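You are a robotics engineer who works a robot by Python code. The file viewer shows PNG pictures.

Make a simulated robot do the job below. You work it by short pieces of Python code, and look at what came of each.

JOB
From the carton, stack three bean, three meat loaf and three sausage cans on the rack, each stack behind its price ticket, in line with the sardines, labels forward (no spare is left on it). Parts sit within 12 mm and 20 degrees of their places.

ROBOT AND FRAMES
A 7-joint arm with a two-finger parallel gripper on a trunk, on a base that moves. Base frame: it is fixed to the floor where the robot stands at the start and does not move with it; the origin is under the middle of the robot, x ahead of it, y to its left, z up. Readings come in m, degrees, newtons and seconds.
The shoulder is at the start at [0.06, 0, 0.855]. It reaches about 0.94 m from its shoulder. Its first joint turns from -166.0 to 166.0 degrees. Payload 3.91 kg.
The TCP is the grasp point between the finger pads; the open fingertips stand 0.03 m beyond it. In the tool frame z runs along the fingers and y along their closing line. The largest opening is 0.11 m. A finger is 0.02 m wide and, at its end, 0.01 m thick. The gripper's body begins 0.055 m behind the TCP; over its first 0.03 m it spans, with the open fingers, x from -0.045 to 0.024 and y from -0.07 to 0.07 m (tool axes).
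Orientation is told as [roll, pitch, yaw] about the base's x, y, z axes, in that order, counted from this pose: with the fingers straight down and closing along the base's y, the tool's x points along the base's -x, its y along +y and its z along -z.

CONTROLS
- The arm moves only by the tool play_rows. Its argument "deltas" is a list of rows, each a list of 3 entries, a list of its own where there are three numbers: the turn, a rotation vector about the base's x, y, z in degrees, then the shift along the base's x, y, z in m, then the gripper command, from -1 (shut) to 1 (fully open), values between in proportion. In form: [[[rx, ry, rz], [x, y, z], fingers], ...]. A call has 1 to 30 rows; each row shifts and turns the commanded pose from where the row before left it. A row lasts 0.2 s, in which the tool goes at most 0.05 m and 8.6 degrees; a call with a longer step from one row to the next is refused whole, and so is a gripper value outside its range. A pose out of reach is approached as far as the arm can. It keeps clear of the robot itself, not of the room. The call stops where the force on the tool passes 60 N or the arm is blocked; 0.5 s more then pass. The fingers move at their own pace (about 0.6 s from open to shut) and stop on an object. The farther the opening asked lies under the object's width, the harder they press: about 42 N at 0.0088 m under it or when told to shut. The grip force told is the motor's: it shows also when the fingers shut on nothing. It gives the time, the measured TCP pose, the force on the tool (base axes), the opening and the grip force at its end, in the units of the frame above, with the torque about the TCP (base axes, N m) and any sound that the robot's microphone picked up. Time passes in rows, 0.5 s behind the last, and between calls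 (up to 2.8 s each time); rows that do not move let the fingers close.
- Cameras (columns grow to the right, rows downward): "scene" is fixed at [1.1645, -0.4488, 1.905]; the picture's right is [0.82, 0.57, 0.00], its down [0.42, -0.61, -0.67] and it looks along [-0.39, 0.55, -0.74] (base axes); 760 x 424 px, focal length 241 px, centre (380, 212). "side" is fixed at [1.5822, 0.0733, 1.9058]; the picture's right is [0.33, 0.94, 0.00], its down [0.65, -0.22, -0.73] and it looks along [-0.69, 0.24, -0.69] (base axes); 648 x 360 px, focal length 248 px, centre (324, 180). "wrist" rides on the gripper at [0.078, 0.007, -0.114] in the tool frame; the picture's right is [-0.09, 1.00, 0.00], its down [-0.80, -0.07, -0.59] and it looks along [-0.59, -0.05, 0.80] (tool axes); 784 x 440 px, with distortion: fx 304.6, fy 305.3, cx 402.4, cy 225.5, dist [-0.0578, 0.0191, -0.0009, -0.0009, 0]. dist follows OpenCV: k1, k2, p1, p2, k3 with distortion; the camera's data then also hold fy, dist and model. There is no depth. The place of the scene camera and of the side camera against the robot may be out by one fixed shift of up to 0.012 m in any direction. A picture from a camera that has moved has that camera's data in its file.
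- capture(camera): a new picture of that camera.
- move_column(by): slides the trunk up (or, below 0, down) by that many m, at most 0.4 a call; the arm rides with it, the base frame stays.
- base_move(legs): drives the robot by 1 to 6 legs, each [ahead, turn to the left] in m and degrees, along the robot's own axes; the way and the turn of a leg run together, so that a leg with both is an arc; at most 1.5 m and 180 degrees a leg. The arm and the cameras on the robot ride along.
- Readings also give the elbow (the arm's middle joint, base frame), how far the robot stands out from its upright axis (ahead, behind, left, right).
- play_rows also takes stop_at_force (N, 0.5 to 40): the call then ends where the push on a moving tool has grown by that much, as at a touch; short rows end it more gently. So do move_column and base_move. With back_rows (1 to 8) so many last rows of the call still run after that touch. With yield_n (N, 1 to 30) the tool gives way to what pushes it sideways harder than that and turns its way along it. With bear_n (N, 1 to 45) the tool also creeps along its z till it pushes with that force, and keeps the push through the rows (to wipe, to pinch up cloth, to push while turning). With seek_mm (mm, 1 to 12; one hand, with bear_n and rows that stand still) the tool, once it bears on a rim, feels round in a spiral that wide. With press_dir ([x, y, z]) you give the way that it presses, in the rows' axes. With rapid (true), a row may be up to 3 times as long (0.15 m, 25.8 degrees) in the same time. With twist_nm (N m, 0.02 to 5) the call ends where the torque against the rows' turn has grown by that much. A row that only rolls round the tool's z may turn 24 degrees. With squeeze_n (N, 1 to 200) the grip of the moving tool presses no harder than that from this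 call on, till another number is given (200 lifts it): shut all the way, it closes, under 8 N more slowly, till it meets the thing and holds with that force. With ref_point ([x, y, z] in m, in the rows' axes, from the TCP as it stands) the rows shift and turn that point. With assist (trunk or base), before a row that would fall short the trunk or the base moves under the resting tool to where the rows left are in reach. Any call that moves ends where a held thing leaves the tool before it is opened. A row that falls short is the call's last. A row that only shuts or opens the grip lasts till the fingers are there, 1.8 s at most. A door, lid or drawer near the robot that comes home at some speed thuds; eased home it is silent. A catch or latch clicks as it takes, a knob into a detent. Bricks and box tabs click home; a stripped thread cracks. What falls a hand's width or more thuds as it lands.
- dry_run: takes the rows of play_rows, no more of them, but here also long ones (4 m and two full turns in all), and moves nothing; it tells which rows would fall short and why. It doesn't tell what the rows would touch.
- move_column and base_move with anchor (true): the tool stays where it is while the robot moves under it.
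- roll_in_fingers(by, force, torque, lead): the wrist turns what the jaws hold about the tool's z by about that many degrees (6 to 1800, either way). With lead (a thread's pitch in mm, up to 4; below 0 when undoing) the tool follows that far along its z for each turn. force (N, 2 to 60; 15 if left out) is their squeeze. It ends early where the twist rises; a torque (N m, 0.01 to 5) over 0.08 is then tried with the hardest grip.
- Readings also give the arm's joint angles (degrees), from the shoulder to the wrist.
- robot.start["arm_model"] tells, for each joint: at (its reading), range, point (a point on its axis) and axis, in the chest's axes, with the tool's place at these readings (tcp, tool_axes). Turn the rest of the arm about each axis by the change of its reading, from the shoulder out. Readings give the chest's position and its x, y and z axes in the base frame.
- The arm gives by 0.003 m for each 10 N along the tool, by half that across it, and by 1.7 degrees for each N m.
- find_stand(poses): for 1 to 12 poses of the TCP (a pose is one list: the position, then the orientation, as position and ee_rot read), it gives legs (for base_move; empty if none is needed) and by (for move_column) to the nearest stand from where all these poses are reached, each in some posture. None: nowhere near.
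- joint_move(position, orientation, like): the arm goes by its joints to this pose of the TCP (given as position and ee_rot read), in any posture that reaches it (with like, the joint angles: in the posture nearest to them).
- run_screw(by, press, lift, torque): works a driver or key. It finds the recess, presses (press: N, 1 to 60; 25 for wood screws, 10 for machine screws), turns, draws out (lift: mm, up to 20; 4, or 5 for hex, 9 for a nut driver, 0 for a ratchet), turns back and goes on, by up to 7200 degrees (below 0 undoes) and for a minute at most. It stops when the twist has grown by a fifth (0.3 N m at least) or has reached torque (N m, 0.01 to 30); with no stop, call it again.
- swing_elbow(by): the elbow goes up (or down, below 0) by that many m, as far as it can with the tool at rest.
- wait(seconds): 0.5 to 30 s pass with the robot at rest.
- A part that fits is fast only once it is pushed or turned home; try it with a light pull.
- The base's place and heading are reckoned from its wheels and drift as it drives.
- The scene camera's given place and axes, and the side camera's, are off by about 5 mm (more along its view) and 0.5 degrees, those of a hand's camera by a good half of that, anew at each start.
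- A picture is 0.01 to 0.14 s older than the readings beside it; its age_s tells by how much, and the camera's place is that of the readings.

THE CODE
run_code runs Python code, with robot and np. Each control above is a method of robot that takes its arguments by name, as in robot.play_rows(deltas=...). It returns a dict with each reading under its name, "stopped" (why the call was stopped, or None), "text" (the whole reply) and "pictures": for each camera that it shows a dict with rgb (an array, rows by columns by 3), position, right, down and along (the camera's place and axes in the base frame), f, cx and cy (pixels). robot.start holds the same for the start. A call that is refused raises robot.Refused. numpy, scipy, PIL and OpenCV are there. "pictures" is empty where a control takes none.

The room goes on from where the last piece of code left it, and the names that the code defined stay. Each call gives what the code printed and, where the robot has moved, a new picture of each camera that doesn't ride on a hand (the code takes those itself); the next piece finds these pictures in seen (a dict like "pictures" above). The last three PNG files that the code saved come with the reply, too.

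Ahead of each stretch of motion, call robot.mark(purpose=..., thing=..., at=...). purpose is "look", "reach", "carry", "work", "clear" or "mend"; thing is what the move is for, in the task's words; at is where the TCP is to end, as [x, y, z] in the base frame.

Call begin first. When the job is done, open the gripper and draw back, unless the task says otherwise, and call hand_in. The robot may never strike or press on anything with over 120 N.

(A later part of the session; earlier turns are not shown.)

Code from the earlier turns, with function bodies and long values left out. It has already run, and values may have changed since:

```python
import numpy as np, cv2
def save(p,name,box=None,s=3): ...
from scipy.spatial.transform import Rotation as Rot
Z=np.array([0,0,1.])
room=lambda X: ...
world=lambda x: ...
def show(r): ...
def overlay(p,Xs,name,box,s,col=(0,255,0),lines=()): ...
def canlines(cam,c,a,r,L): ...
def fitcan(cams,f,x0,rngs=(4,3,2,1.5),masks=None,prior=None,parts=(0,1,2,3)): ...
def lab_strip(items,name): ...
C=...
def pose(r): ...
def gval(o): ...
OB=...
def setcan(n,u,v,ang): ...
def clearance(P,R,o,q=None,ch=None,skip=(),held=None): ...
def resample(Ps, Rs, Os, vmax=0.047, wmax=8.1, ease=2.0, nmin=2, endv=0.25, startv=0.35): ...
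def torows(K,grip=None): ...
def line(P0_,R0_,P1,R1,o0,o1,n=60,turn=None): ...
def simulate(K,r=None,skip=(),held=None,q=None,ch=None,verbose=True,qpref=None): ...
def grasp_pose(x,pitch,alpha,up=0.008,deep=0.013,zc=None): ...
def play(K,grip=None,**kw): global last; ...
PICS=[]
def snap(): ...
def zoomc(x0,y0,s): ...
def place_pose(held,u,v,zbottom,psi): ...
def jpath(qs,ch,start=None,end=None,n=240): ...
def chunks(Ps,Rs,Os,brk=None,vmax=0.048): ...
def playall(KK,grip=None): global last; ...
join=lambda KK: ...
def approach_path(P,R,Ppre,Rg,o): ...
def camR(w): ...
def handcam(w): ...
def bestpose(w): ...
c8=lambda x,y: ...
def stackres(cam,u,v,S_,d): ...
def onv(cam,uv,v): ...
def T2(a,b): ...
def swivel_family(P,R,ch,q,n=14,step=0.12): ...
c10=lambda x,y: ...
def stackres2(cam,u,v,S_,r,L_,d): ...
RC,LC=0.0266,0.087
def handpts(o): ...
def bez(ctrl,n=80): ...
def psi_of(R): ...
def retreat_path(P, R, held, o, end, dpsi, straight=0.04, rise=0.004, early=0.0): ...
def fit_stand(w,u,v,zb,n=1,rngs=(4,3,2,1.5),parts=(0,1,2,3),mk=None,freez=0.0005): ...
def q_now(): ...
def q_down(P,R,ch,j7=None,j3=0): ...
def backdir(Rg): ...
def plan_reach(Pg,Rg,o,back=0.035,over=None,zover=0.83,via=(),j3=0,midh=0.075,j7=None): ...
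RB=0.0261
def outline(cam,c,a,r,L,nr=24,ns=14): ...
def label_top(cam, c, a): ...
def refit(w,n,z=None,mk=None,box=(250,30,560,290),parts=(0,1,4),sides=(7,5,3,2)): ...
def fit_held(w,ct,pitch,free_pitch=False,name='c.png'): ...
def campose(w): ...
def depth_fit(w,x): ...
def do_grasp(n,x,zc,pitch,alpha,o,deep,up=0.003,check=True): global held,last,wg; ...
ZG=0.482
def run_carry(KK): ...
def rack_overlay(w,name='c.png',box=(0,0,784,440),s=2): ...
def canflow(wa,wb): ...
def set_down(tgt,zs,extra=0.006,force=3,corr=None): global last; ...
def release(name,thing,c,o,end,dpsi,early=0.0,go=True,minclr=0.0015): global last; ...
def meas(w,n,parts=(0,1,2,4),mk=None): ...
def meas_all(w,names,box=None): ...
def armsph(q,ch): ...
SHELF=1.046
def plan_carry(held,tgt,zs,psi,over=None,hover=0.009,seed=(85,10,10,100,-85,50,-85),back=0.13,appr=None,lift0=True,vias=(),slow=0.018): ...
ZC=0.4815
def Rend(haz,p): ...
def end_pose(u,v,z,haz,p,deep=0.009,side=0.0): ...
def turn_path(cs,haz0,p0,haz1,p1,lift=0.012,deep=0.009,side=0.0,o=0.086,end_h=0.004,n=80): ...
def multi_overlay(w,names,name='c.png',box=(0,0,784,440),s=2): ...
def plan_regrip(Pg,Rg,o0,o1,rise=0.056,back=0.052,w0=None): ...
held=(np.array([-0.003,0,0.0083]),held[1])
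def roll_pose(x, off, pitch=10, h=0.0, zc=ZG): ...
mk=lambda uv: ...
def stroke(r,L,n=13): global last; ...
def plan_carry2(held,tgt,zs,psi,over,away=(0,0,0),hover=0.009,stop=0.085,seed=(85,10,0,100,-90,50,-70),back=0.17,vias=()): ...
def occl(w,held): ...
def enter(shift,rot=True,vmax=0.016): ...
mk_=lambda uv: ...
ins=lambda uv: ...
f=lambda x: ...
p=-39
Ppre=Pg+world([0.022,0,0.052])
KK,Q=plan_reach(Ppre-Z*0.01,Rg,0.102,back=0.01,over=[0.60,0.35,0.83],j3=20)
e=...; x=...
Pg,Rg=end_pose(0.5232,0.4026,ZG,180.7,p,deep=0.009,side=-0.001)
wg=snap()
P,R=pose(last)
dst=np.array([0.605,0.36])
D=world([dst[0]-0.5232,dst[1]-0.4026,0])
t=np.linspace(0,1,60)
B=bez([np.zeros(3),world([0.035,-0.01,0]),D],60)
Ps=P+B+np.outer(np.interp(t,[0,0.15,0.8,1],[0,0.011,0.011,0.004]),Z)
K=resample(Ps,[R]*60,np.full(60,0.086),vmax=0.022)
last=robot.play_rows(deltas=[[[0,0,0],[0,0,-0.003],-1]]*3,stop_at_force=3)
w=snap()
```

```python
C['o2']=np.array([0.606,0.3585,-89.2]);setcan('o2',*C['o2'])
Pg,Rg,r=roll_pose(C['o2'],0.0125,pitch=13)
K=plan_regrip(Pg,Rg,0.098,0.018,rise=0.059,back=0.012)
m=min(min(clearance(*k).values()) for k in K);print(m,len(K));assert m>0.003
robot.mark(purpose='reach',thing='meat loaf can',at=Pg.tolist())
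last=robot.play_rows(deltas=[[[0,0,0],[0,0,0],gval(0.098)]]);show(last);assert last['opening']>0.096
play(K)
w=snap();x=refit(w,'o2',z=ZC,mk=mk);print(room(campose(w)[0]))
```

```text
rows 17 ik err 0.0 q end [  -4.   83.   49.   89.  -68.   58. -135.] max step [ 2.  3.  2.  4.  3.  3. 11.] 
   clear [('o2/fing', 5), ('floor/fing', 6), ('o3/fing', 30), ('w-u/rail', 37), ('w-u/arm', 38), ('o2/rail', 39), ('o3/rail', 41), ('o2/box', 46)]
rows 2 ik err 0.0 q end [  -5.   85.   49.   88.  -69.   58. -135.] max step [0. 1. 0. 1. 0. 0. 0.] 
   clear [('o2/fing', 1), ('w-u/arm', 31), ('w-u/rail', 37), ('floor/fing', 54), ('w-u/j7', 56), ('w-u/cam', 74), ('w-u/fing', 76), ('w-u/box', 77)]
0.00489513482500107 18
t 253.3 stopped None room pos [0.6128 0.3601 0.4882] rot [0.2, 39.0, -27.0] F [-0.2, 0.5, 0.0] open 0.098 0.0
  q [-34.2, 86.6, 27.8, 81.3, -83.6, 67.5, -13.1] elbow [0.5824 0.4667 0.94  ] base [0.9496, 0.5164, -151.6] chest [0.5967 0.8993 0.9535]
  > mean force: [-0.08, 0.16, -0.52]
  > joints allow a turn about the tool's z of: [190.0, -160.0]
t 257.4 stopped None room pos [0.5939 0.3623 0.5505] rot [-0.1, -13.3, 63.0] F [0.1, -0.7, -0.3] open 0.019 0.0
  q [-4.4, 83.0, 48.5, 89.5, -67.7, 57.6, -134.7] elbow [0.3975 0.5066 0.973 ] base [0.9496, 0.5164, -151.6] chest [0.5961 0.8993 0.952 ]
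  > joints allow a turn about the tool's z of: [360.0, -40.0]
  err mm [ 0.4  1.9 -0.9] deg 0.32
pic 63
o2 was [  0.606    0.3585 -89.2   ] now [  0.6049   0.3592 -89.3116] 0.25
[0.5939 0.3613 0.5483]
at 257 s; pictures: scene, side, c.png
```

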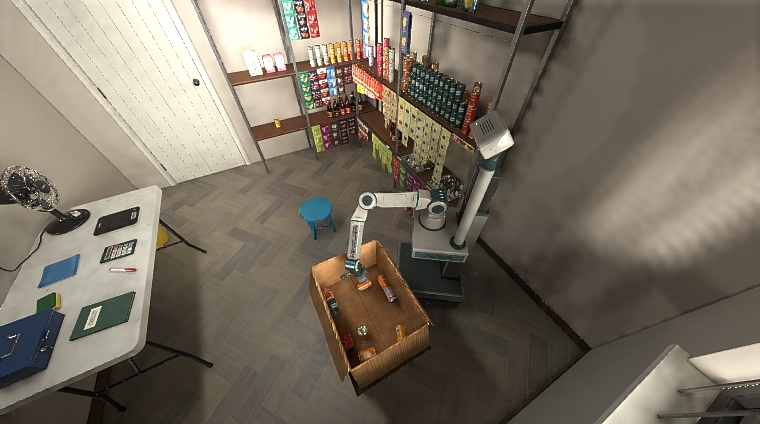

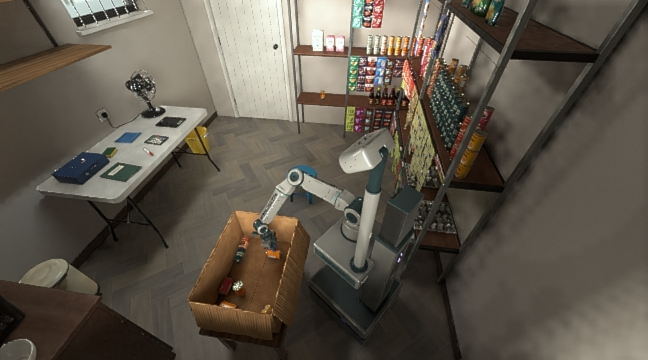

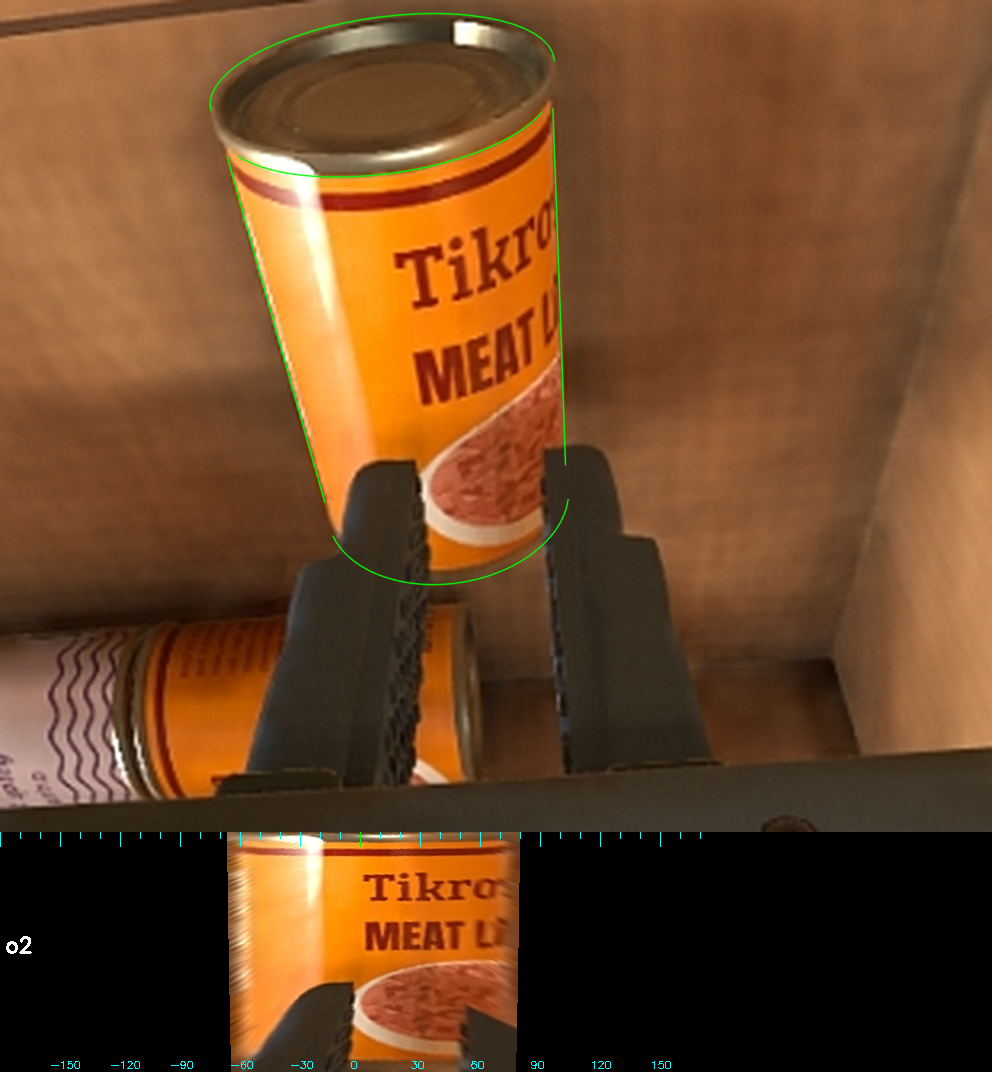

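```python
C['o2']=x.copy();setcan('o2',*x)
Pg,Rg,r=roll_pose(x,0.0125,pitch=13,zc=0.4812)
P,R=campose(w);d=Pg-P;print(room(d))
robot.mark(purpose='work',thing='meat loaf can',at=(Pg+r*0.048).tolist())
rows=[[[0,0,0],(d*[1,1,0]*0.5-Z*0.003).tolist(),gval(0.018)]]*2+[[[0,0,0],[0,0,-0.0035],gval(0.018)]]*3
last=robot.play_rows(deltas=rows,stop_at_force=3);show(last)
assert last['stopped'] and 1.0<last['ft_force'][2]<20
stroke(r,0.048,n=8)
w=snap();C['o2']=x+[0.024,0.0003,0];x=refit(w,'o2',z=ZC,mk=mk)
```

```text
[-0.0016 -0.0003 -0.0098]
t 259.0 stopped stopped in row 5: the force on the tool changed by as much as was asked; the commanded pose now lies on the row's line, as far along as the tool got room pos [0.592  0.3623 0.5392] rot [-0.1, -13.3, 63.0] F [0.8, 0.5, 0.2] open 0.019 0.1
  q [-4.4, 83.4, 48.4, 89.2, -68.0, 57.4, -134.8] elbow [0.3994 0.5051 0.9654] base [0.9496, 0.5164, -151.6] chest [0.5954 0.9002 0.9453]
  > joints allow a turn about the tool's z of: [360.0, -40.0]
  > stopped in row 5: the force on the tool changed by as much as was asked; the commanded pose now lies on the row's line, as far along as the tool got
Traceback (most recent call last):
  File "code114", line 7, in <module>
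    assert last['stopped'] and 1.0<last['ft_force'][2]<20
           ^^^^^^^^^^^^^^^^^^^^^^^^^^^^^^^^^^^^^^^^^^^^^^
AssertionError
at 259 s; pictures: scene, side
```

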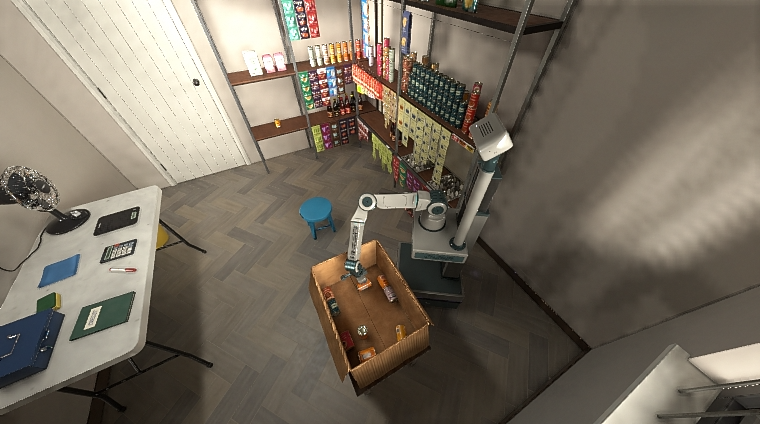

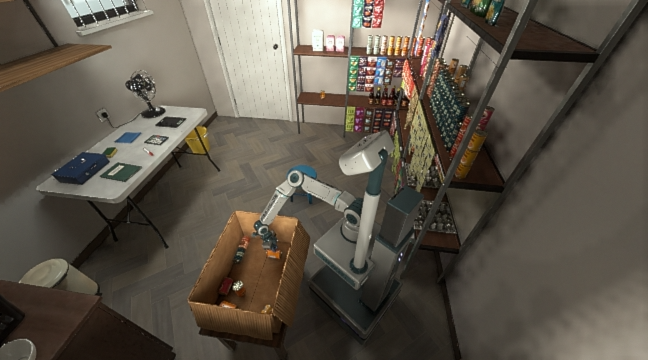

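```python
w=snap();x=refit(w,'o2',z=ZC,mk=mk)
off=(world([x[0],x[1],0])-campose(w)[0])@r;print('off',off);assert 0.008<off<0.019
L=0.048-2*(x[0]-0.6049)*0;wt=np.array([0,0.3,0.8,1,1,1,1,0.8,0.4]);wt=wt/wt.sum()
last=robot.play_rows(deltas=[[[0,0,0],(r*L*k).tolist(),gval(0.018)] for k in wt],bear_n=8,press_dir=[0,0,-1]);show(last)
w=snap();C['o2']=x+[0.024,0.0003,0];x=refit(w,'o2',z=ZC,mk=mk)
```

```text
pic 64
o2 was [  0.6049   0.3592 -89.3116] now [  0.6028   0.3598 -89.3318] 0.26
off 0.01262195468107831
t 261.2 stopped None room pos [0.6399 0.3623 0.5391] rot [0.1, -13.1, 62.8] F [0.9, 0.4, 7.0] open 0.0189 0.0
  q [-9.7, 83.9, 48.8, 88.0, -67.1, 57.4, -130.7] elbow [0.4328 0.4911 0.9596] base [0.9497, 0.5164, -151.6] chest [0.5954 0.9006 0.9453]
  > joints allow a turn about the tool's z of: [360.0, -40.0]
pic 65
o2 was [  0.6268   0.3601 -89.3318] now [  0.628    0.3601 -89.3237] 0.23
at 261 s; pictures: scene, side, c.png
```

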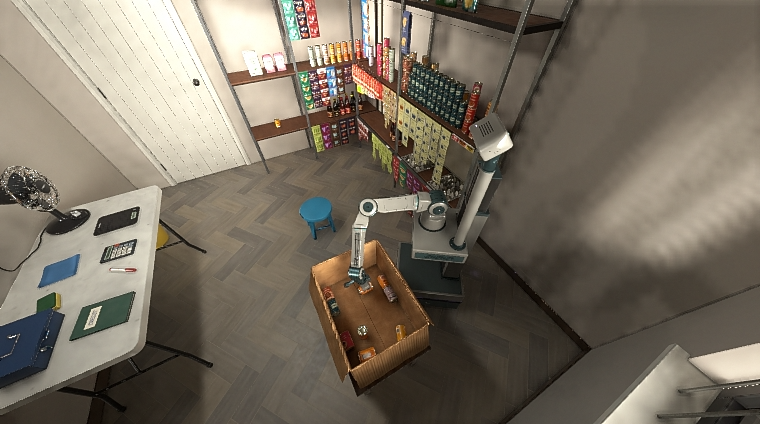

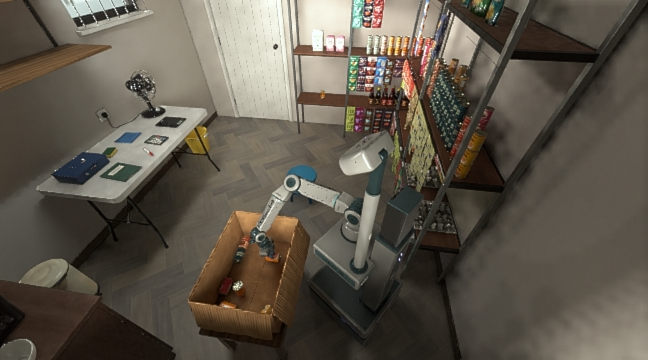

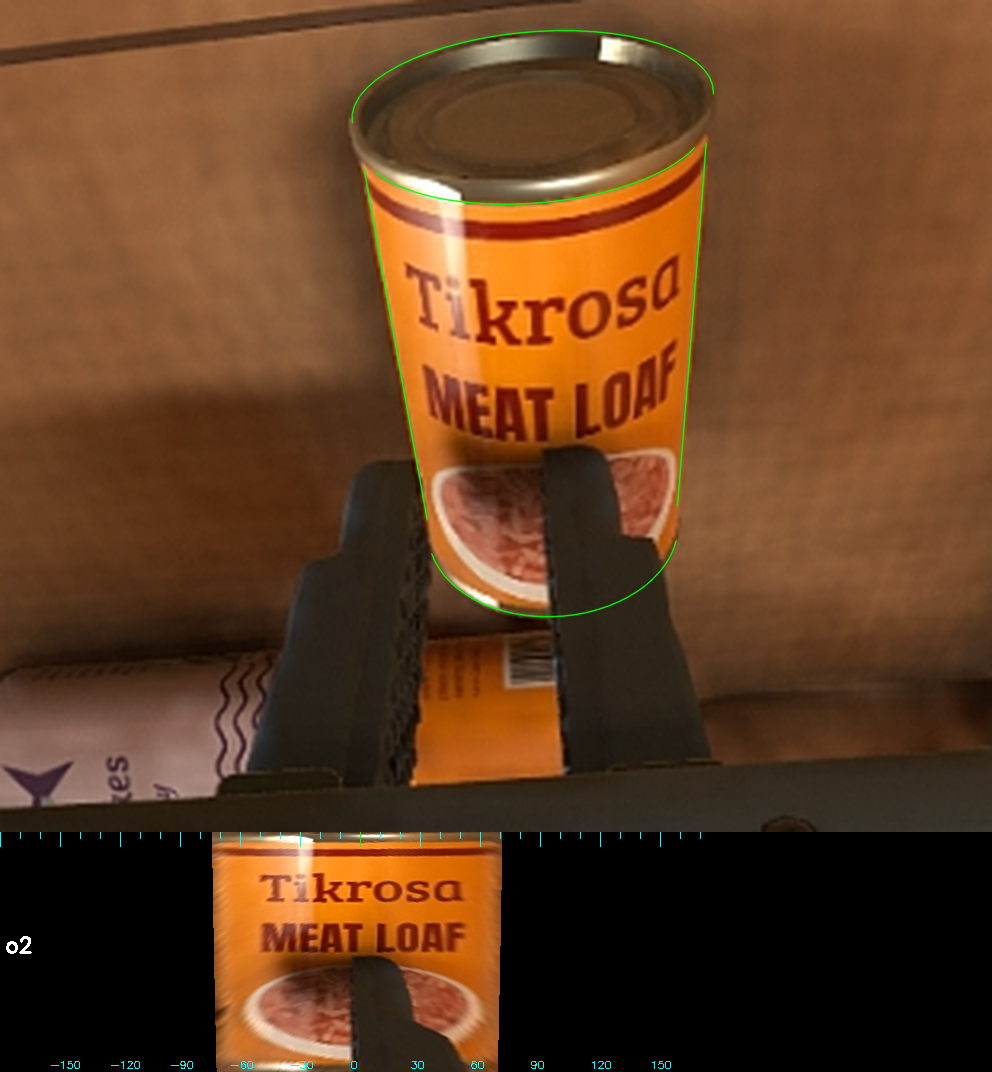

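```python
C['o2']=x.copy();setcan('o2',*x)
Pg,Rg=grasp_pose(C['o2'],13,0,up=.003,deep=.008,zc=ZG)
P,R=campose(w);Ppre=Pg+backdir(Rg)*0.058
d=Ppre-P;dr=np.degrees(Rot.from_matrix(Rg@R.T).as_rotvec())
robot.mark(purpose='reach',thing='meat loaf can',at=Pg.tolist())
dz=max(d[2]+0.002,0.011);dxy=d*[1,1,0];print(dz,room(dxy),dr)
rows=[[[0,0,0],[0,0,0.005],gval(0.018)],[(dr*0.25).tolist(),(dxy*0.2+Z*(dz-0.005)*0.8).tolist(),gval(0.03)],[(dr*0.45).tolist(),(dxy*0.5+Z*(dz-0.005)*0.2).tolist(),gval(0.066)],[(dr*0.3).tolist(),(dxy*0.3).tolist(),gval(0.066)]]
last=robot.play_rows(deltas=rows);show(last)
w=snap();x=refit(w,'o2',z=ZC);y=depth_fit(w,x)
assert np.abs(x[:2]-C['o2'][:2]).max()<0.003 and abs(y[3]-ZC)<0.002 and last['opening']>0.064
do_grasp('o2',y[:3],(y[3]+ZG)/2,13,0,0.066,0.0075,up=0.003)
tgt=(0.2540,1.3452);zs=SHELF+LC
KK,Q=plan_carry2(held,tgt,zs,0,over=[0.62,0.35,0.82])
```

```text
0.011 [-0.0115 -0.0056  0.    ] [-0.0957  0.0069 -0.1462]
t 262.5 stopped None room pos [0.6293 0.3569 0.5476] rot [0.1, -13.1, 62.8] F [-0.5, 0.2, -0.2] open 0.0661 0.1
  q [-8.5, 83.0, 49.0, 87.9, -66.4, 58.1, -132.4] elbow [0.4253 0.4918 0.9677] base [0.9496, 0.5164, -151.6] chest [0.5954 0.9002 0.9454]
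  > joints allow a turn about the tool's z of: [360.0, -40.0]
pic 66
o2 was [  0.628    0.3601 -89.3237] now [  0.6293   0.3624 -89.2745] 0.17
free z [  0.6293   0.3629 -89.3205   0.4811] 0.34
rows 6 ik err 0.0 q end [ -11.   89.   46.   82.  -69.   55. -133.] max step [1. 2. 1. 2. 1. 1. 0.] 
   clear [('floor/fing', 3), ('o2/fing', 6), ('w-u/arm', 22), ('o2/rail', 29), ('o2/box', 43), ('w-u/rail', 71), ('o3/fing', 77), ('o2/j7', 81)]
t 264.0 stopped None room pos [0.6304 0.3565 0.4879] rot [-0.4, -13.0, 63.0] F [0.5, -0.7, -0.9] open 0.0661 0.2
  q [-10.8, 89.1, 46.0, 82.3, -68.2, 54.7, -133.8] elbow [0.4382 0.4877 0.9259] base [0.9496, 0.5164, -151.6] chest [0.5953 0.9001 0.9454]
  > joints allow a turn about the tool's z of: [360.0, -40.0]
t 265.0 stopped None room pos [0.6307 0.3565 0.4875] rot [-0.3, -13.0, 63.0] F [0.3, 0.1, 0.1] open 0.0519 41.8
  q [-10.9, 89.2, 45.9, 82.3, -68.2, 54.6, -133.7] elbow [0.4382 0.4877 0.9259] base [0.9496, 0.5164, -151.6] chest [0.5954 0.9002 0.9454]
  > mean force: [0.04, 0.29, 0.7]
  > joints allow a turn about the tool's z of: [360.0, -40.0]
pic 67
held [-0.0037 -0.0004  0.0084 12.9351] before [-0.0035  0.0019  0.0077] 0.46
[10, 30] break at [0.6183 0.3507 0.8256]
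rows 40 ik err 0.0 q end [ 89.  -2.  -0. 111. -88.  55. -75.] max step [4. 5. 4. 3. 3. 5. 3.] 
   clear [('floor/can', -1), ('floor/fing', 2), ('w-u/arm', 22), ('O1/can', 36), ('R2/fing', 45), ('Y2/fing', 46), ('o3/can', 47), ('R3/fing', 49)]
rows 8 ik err 0.0 q end [ 94.   6.  -5. 103. -91.  45. -75.] max step [1. 1. 1. 1. 1. 2. 0.] 
   clear [('R2/fing', 6), ('Y2/fing', 7), ('O1/can', 10), ('R2/can', 18), ('Y3/can', 18), ('Y3/fing', 19), ('Y1/can', 19), ('Y2/can', 20)]
at 265 s; pictures: scene, side, c.png
```

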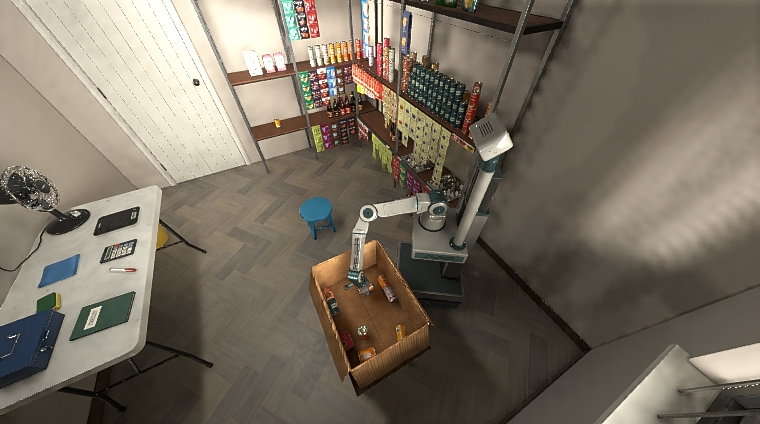

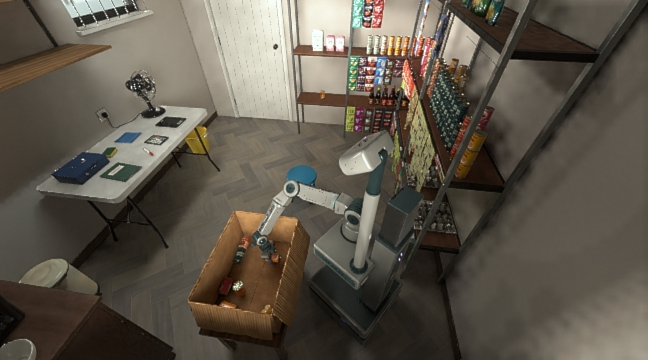

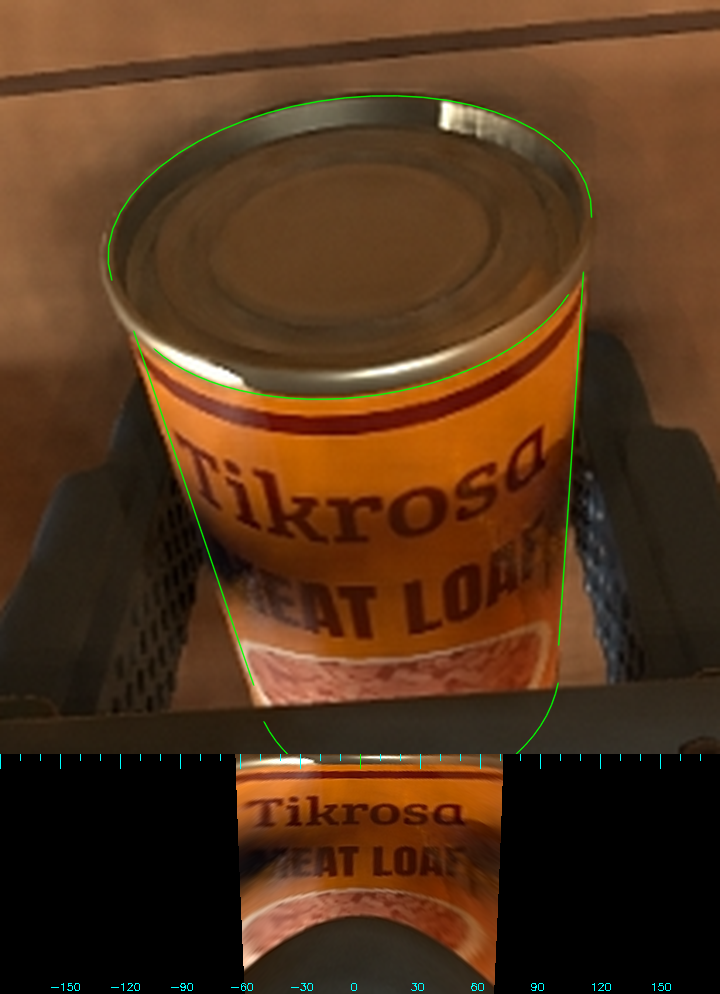

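```python
robot.mark(purpose='carry',thing='meat loaf can',at=place_pose(held,*tgt,zs,0)[0].tolist())
w=run_carry(KK)
mk_=occl(w,held)
cs={n:meas(w,n,mk=mk_) for n in ('R2','Y2','R3','Y3')}
overlay(w,[],'a.png',(0,0,784,440),2,lines=[l for c_ in cs.values() for l in canlines(w,c_,Z,RB,LC)])
P,R=campose(w);print('held can (camera pose)',room(P+R@(held[0]*[1,0,1])),'tool z',room(R[:,2]),'tool y',room(R[:,1]))
P,R=pose(last);print('held can (arm pose)',room(P+R@(held[0]*[1,0,1])),'tool z',room(R[:,2]),'tool y',room(R[:,1]))
save(PICS[-2],'b.png',None,2)
```

```text
t 267.5 stopped None room pos [0.6183 0.3513 0.8279] rot [-0.1, -13.1, 62.8] F [0.3, -0.3, -2.1] open 0.0519 42.5
  q [1.1, 57.8, 66.4, 94.6, -47.4, 77.0, -137.6] elbow [0.403  0.5586 1.1417] base [0.9496, 0.5164, -151.6] chest [0.5966 0.8981 0.9532]
  > joints allow a turn about the tool's z of: [360.0, -50.0]
  err mm [0.  0.6 2.3] deg 0.13
pic 68
[(0.0, 0.0, 0.96), (0.0, 0.0, 0.95)]
t 274.4 stopped None room pos [0.2524 1.254  1.1999] rot [-1.3, 77.0, -119.2] F [0.3, 0.4, -1.3] open 0.0519 41.8
  q [84.1, -1.1, -5.3, 111.8, -88.6, 54.8, -73.3] elbow [0.5359 0.8657 1.3362] base [0.9496, 0.5164, -151.6] chest [0.5975 0.8995 0.9544]
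  > joints allow a turn about the tool's z of: [240.0, -100.0]
  err mm [-1.6  1.2  0.9] deg 0.33
pic 69
[(0.0, 0.0, 0.96), (0.0, 0.0, 0.94)]
can centre [0.2518 1.262  1.1941] axis [0.0046 0.0006 1.    ]
R2 [0.1804 1.3451] 0.36
Y2 [0.3254 1.3446] 0.36
R3 [0.1762 1.3481] 0.16
Y3 [0.3249 1.3478] 0.05
held can (camera pose) [0.2513 1.2626 1.1937] tool z [ 0.0038  0.9746 -0.2239] tool y [ 1.     -0.0049 -0.0041]
held can (arm pose) [0.2524 1.2614 1.1944] tool z [ 0.0011  0.9744 -0.2249] tool y [ 1.     -0.0023 -0.0051]
at 274 s; pictures: scene, side, a.png, b.png
```

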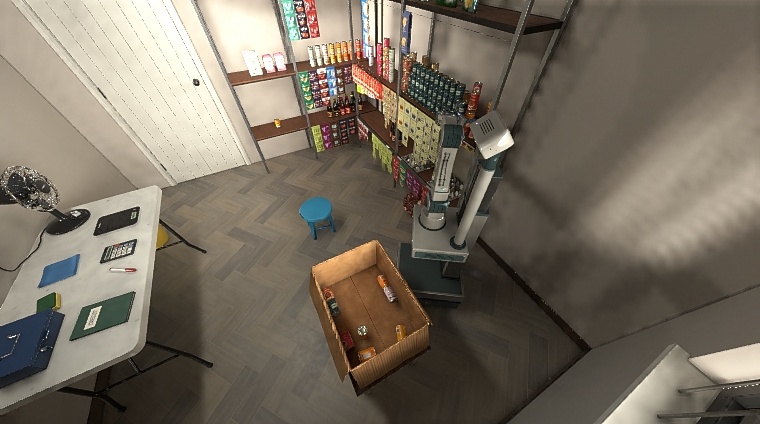

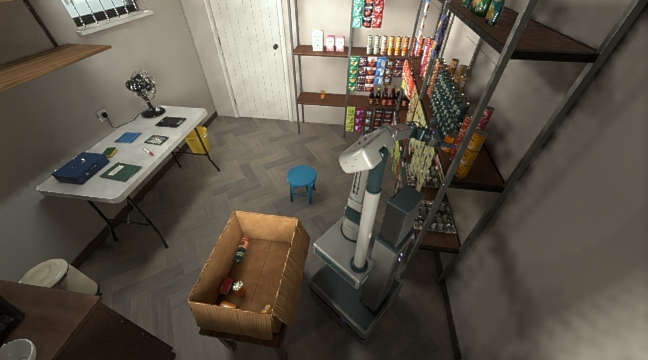

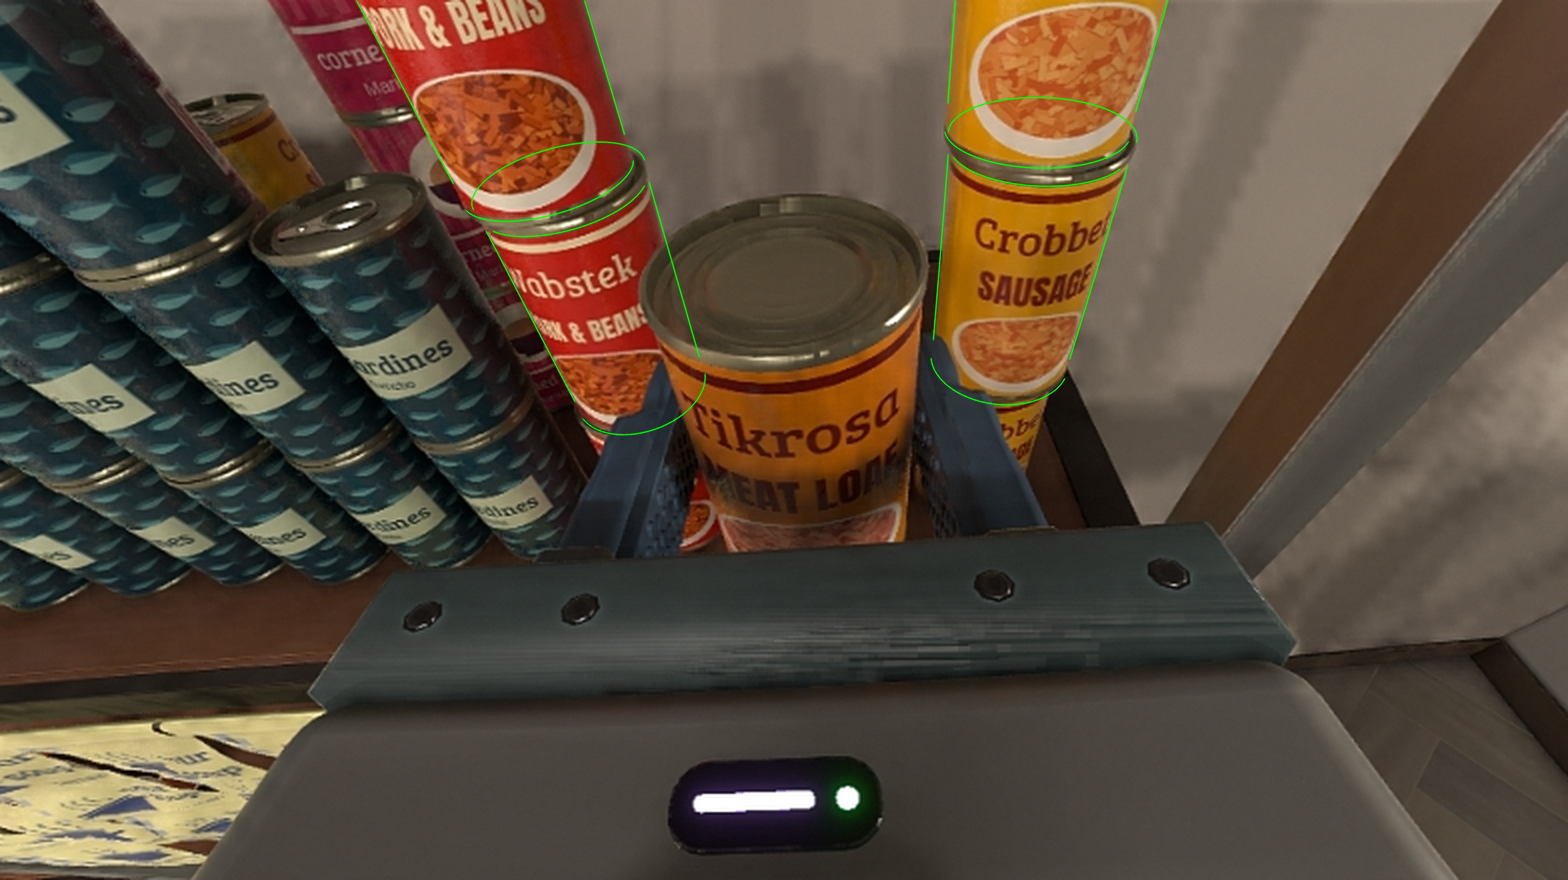

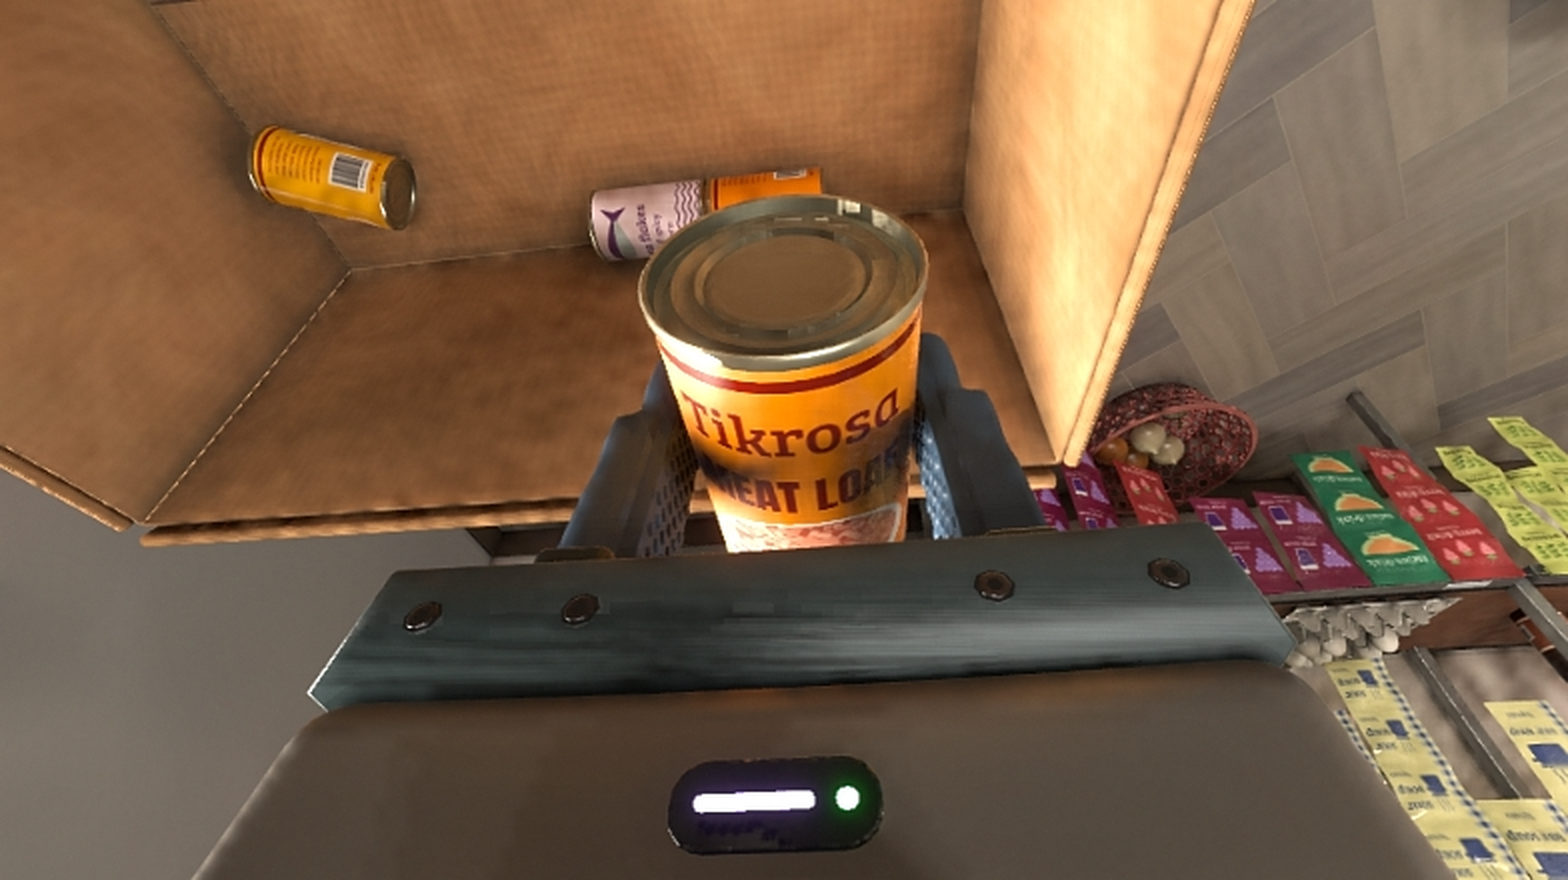

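```python
w=enter([0.0014,0.0812,-0.009])
mk_=occl(w,held)
cs={n:meas(w,n,mk=mk_) for n in ('R2','Y2','R3','Y3')}
overlay(w,[],'a.png',(0,0,784,440),2,lines=[l for c_ in cs.values() for l in canlines(w,c_,Z,RB,LC)])
```

```text
rows 7 ik err 0.0 q end [ 89.   7. -10. 104. -91.  45. -73.] max step [1. 2. 1. 2. 1. 2. 0.] 
   clear [('R2/fing', 7), ('Y2/fing', 8), ('O1/can', 10), ('R2/can', 18), ('Y3/can', 19), ('Y1/can', 20), ('Y3/fing', 20), ('Y2/can', 20)]
t 276.3 stopped None room pos [0.2543 1.3346 1.1907] rot [-0.1, 77.3, -117.7] F [-0.2, 1.1, -1.9] open 0.0519 42.0
  q [88.8, 6.5, -11.0, 104.8, -92.2, 44.4, -72.4] elbow [0.501  0.9012 1.3242] base [0.9496, 0.5164, -151.6] chest [0.5975 0.8996 0.9544]
  > joints allow a turn about the tool's z of: [240.0, -90.0]
  err mm [ 0.5 -0.6 -0.2] deg 0.43
pic 70
[(0.0, 0.0, 0.95), (0.0, 0.0, 0.9)]
campose can [0.2521 1.3434 1.1863] axis [-0.0007 -0.0069  1.    ] z [-0.0015  0.9762 -0.2171]
bestpose can [0.2532 1.3427 1.1858] axis [-0.0001 -0.0055  1.    ] z [-0.0025  0.9758 -0.2185]
R2 [0.1818 1.3448] 0.51
Y2 [0.3256 1.345 ] 0.28
R3 [0.1793 1.3429] 0.09
Y3 [0.3245 1.3457] 0.07
at 276 s; pictures: scene, side, a.png
```

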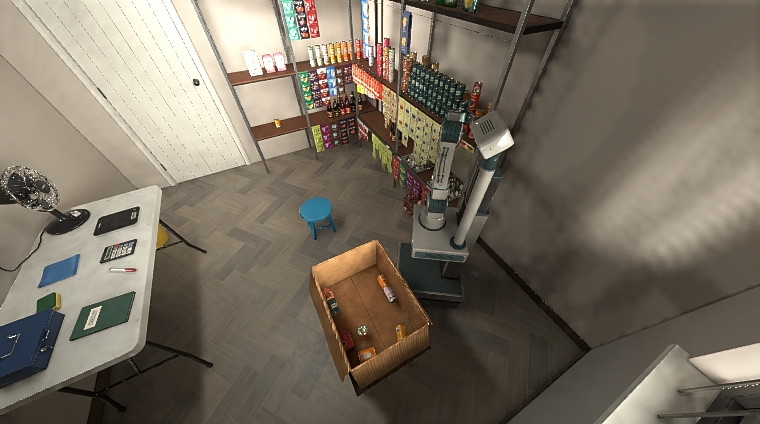

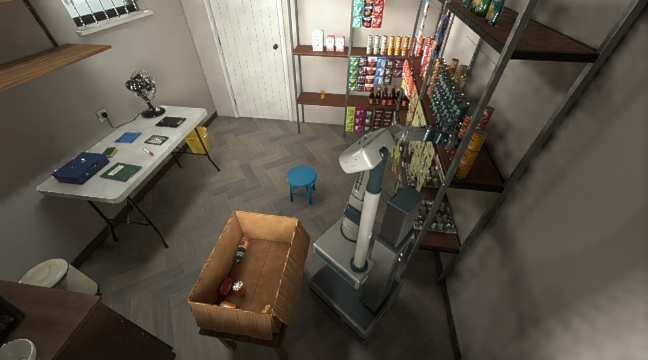

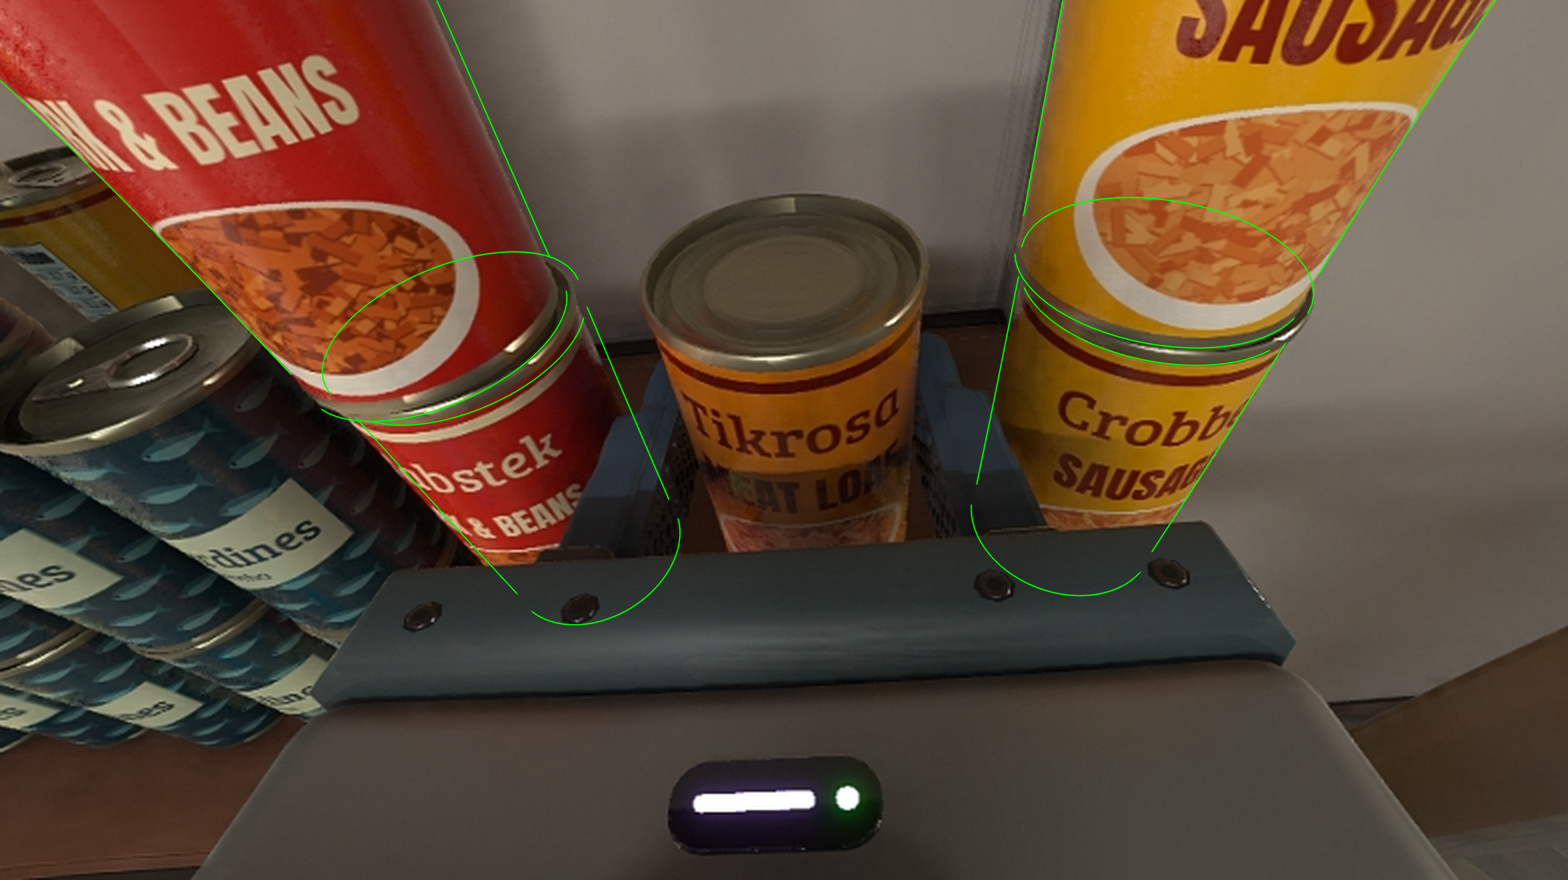

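```python
c=set_down(tgt,zs,corr=(0.0006,0.001))
w=PICS[-1];mk_=occl(w,held)
cs={n:meas(w,n,mk=mk_) for n in ('R2','Y2','R3','Y3')}
P,R=campose(w);print('can',room(P+R@(held[0]*[1,0,1])))
release('O2','meat loaf can',c,0.058,[0.225,1.10,1.26],0,go=False,minclr=-1)
```

```text
correct [0.6 1.  0. ] height 0.009269050764803222
t 277.8 stopped stopped in row 5: the force on the tool changed by as much as was asked; the commanded pose now lies on the row's line, as far along as the tool got room pos [0.2561 1.3359 1.1819] rot [0.6, 76.8, -117.2] F [0.0, -1.0, 0.1] open 0.0519 42.1
  q [88.8, 6.8, -11.4, 105.7, -92.6, 44.0, -71.5] elbow [0.4993 0.899  1.325 ] base [0.9496, 0.5164, -151.6] chest [0.5976 0.8994 0.9544]
  > joints allow a turn about the tool's z of: [240.0, -100.0]
  > stopped in row 5: the force on the tool changed by as much as was asked; the commanded pose now lies on the row's line, as far along as the tool got
pic 71
can centre [0.2547 1.3436 1.1767] bottom 1.1332 axis [-0.0018  0.0041  1.    ] [(0.0, 0.0, 0.95), (0.0, 0.0, 0.92)] [0.04, 0.04, -0.01]
R2 [0.1822 1.3451] 0.58
Y2 [0.3256 1.3453] 0.3
R3 [0.1791 1.3433] 0.09
Y3 [0.3242 1.3458] 0.06
can [0.2532 1.344  1.177 ]
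rows 11 ik err 0.0 q end [ 71.  -7.   7. 107. -77.  80. -82.] max step [3. 2. 3. 2. 3. 6. 2.] 
   clear [('O2/fing', 2), ('Y2/fing', 4), ('R2/fing', 4), ('Y3/fing', 26), ('R3/fing', 27), ('O2/rail', 29), ('R3/rail', 31), ('R2/rail', 32)]
at 278 s; pictures: scene, side
```

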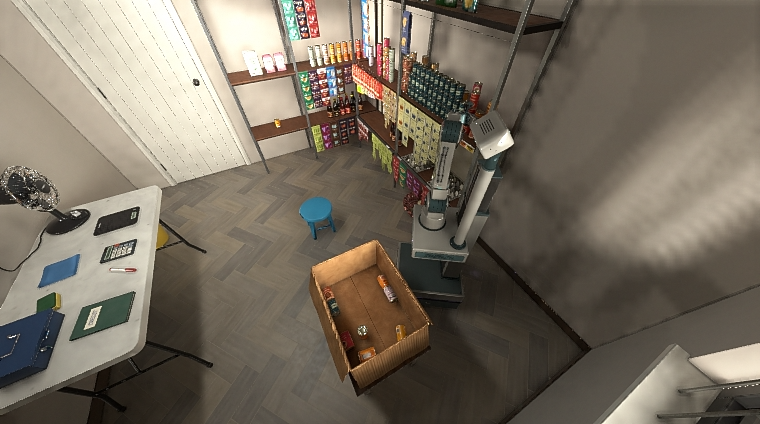

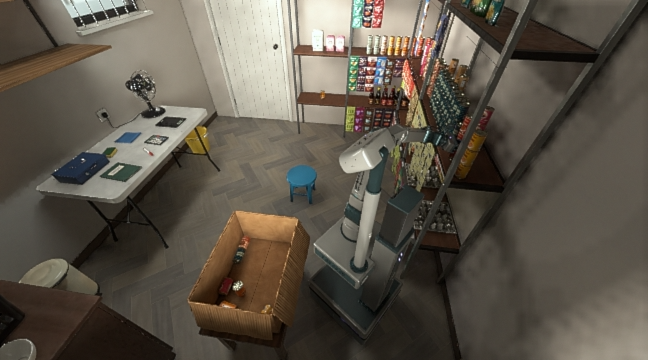

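```python
w=release('O2','meat loaf can',c,0.058,[0.225,1.10,1.25],0,minclr=0.001)
meas_all(w,['O1','O2','Y2','R2'])
```

```text
rows 11 ik err 0.0 q end [ 71.  -7.   7. 109. -78.  79. -80.] max step [3. 2. 3. 1. 3. 6. 2.] 
   clear [('O2/fing', 2), ('Y2/fing', 4), ('R2/fing', 4), ('Y3/fing', 26), ('R3/fing', 27), ('O2/rail', 29), ('R3/rail', 31), ('R2/rail', 32)]
t 278.3 stopped None room pos [0.2561 1.336  1.1817] rot [0.5, 76.8, -117.2] F [0.5, -0.1, 0.1] open 0.0578 0.1
  q [88.8, 6.8, -11.4, 105.7, -92.6, 44.0, -71.4] elbow [0.4993 0.899  1.325 ] base [0.9496, 0.5164, -151.6] chest [0.5977 0.8995 0.9544]
  > mean force: [0.14, -0.2, 0.18]
  > joints allow a turn about the tool's z of: [240.0, -100.0]
t 281.1 stopped None room pos [0.2244 1.0905 1.2535] rot [0.5, 76.8, -117.1] F [0.2, 0.3, -0.4] open 0.0578 0.0
  q [69.0, -7.3, 5.0, 109.0, -77.9, 79.5, -80.3] elbow [0.5746 0.8446 1.3364] base [0.9496, 0.5164, -151.6] chest [0.5977 0.8995 0.9545]
  > joints allow a turn about the tool's z of: [250.0, -90.0]
  err mm [-0.6 -2.1 -2. ] deg 0.15
pic 72
O1 [0.2507 1.3446] 0.32
O2 [0.2524 1.3417] 0.37
Y2 [0.3246 1.3446] 0.23
R2 [0.1793 1.3458] 0.28
at 281 s; pictures: scene, side, c.png, b.png, a.png
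```

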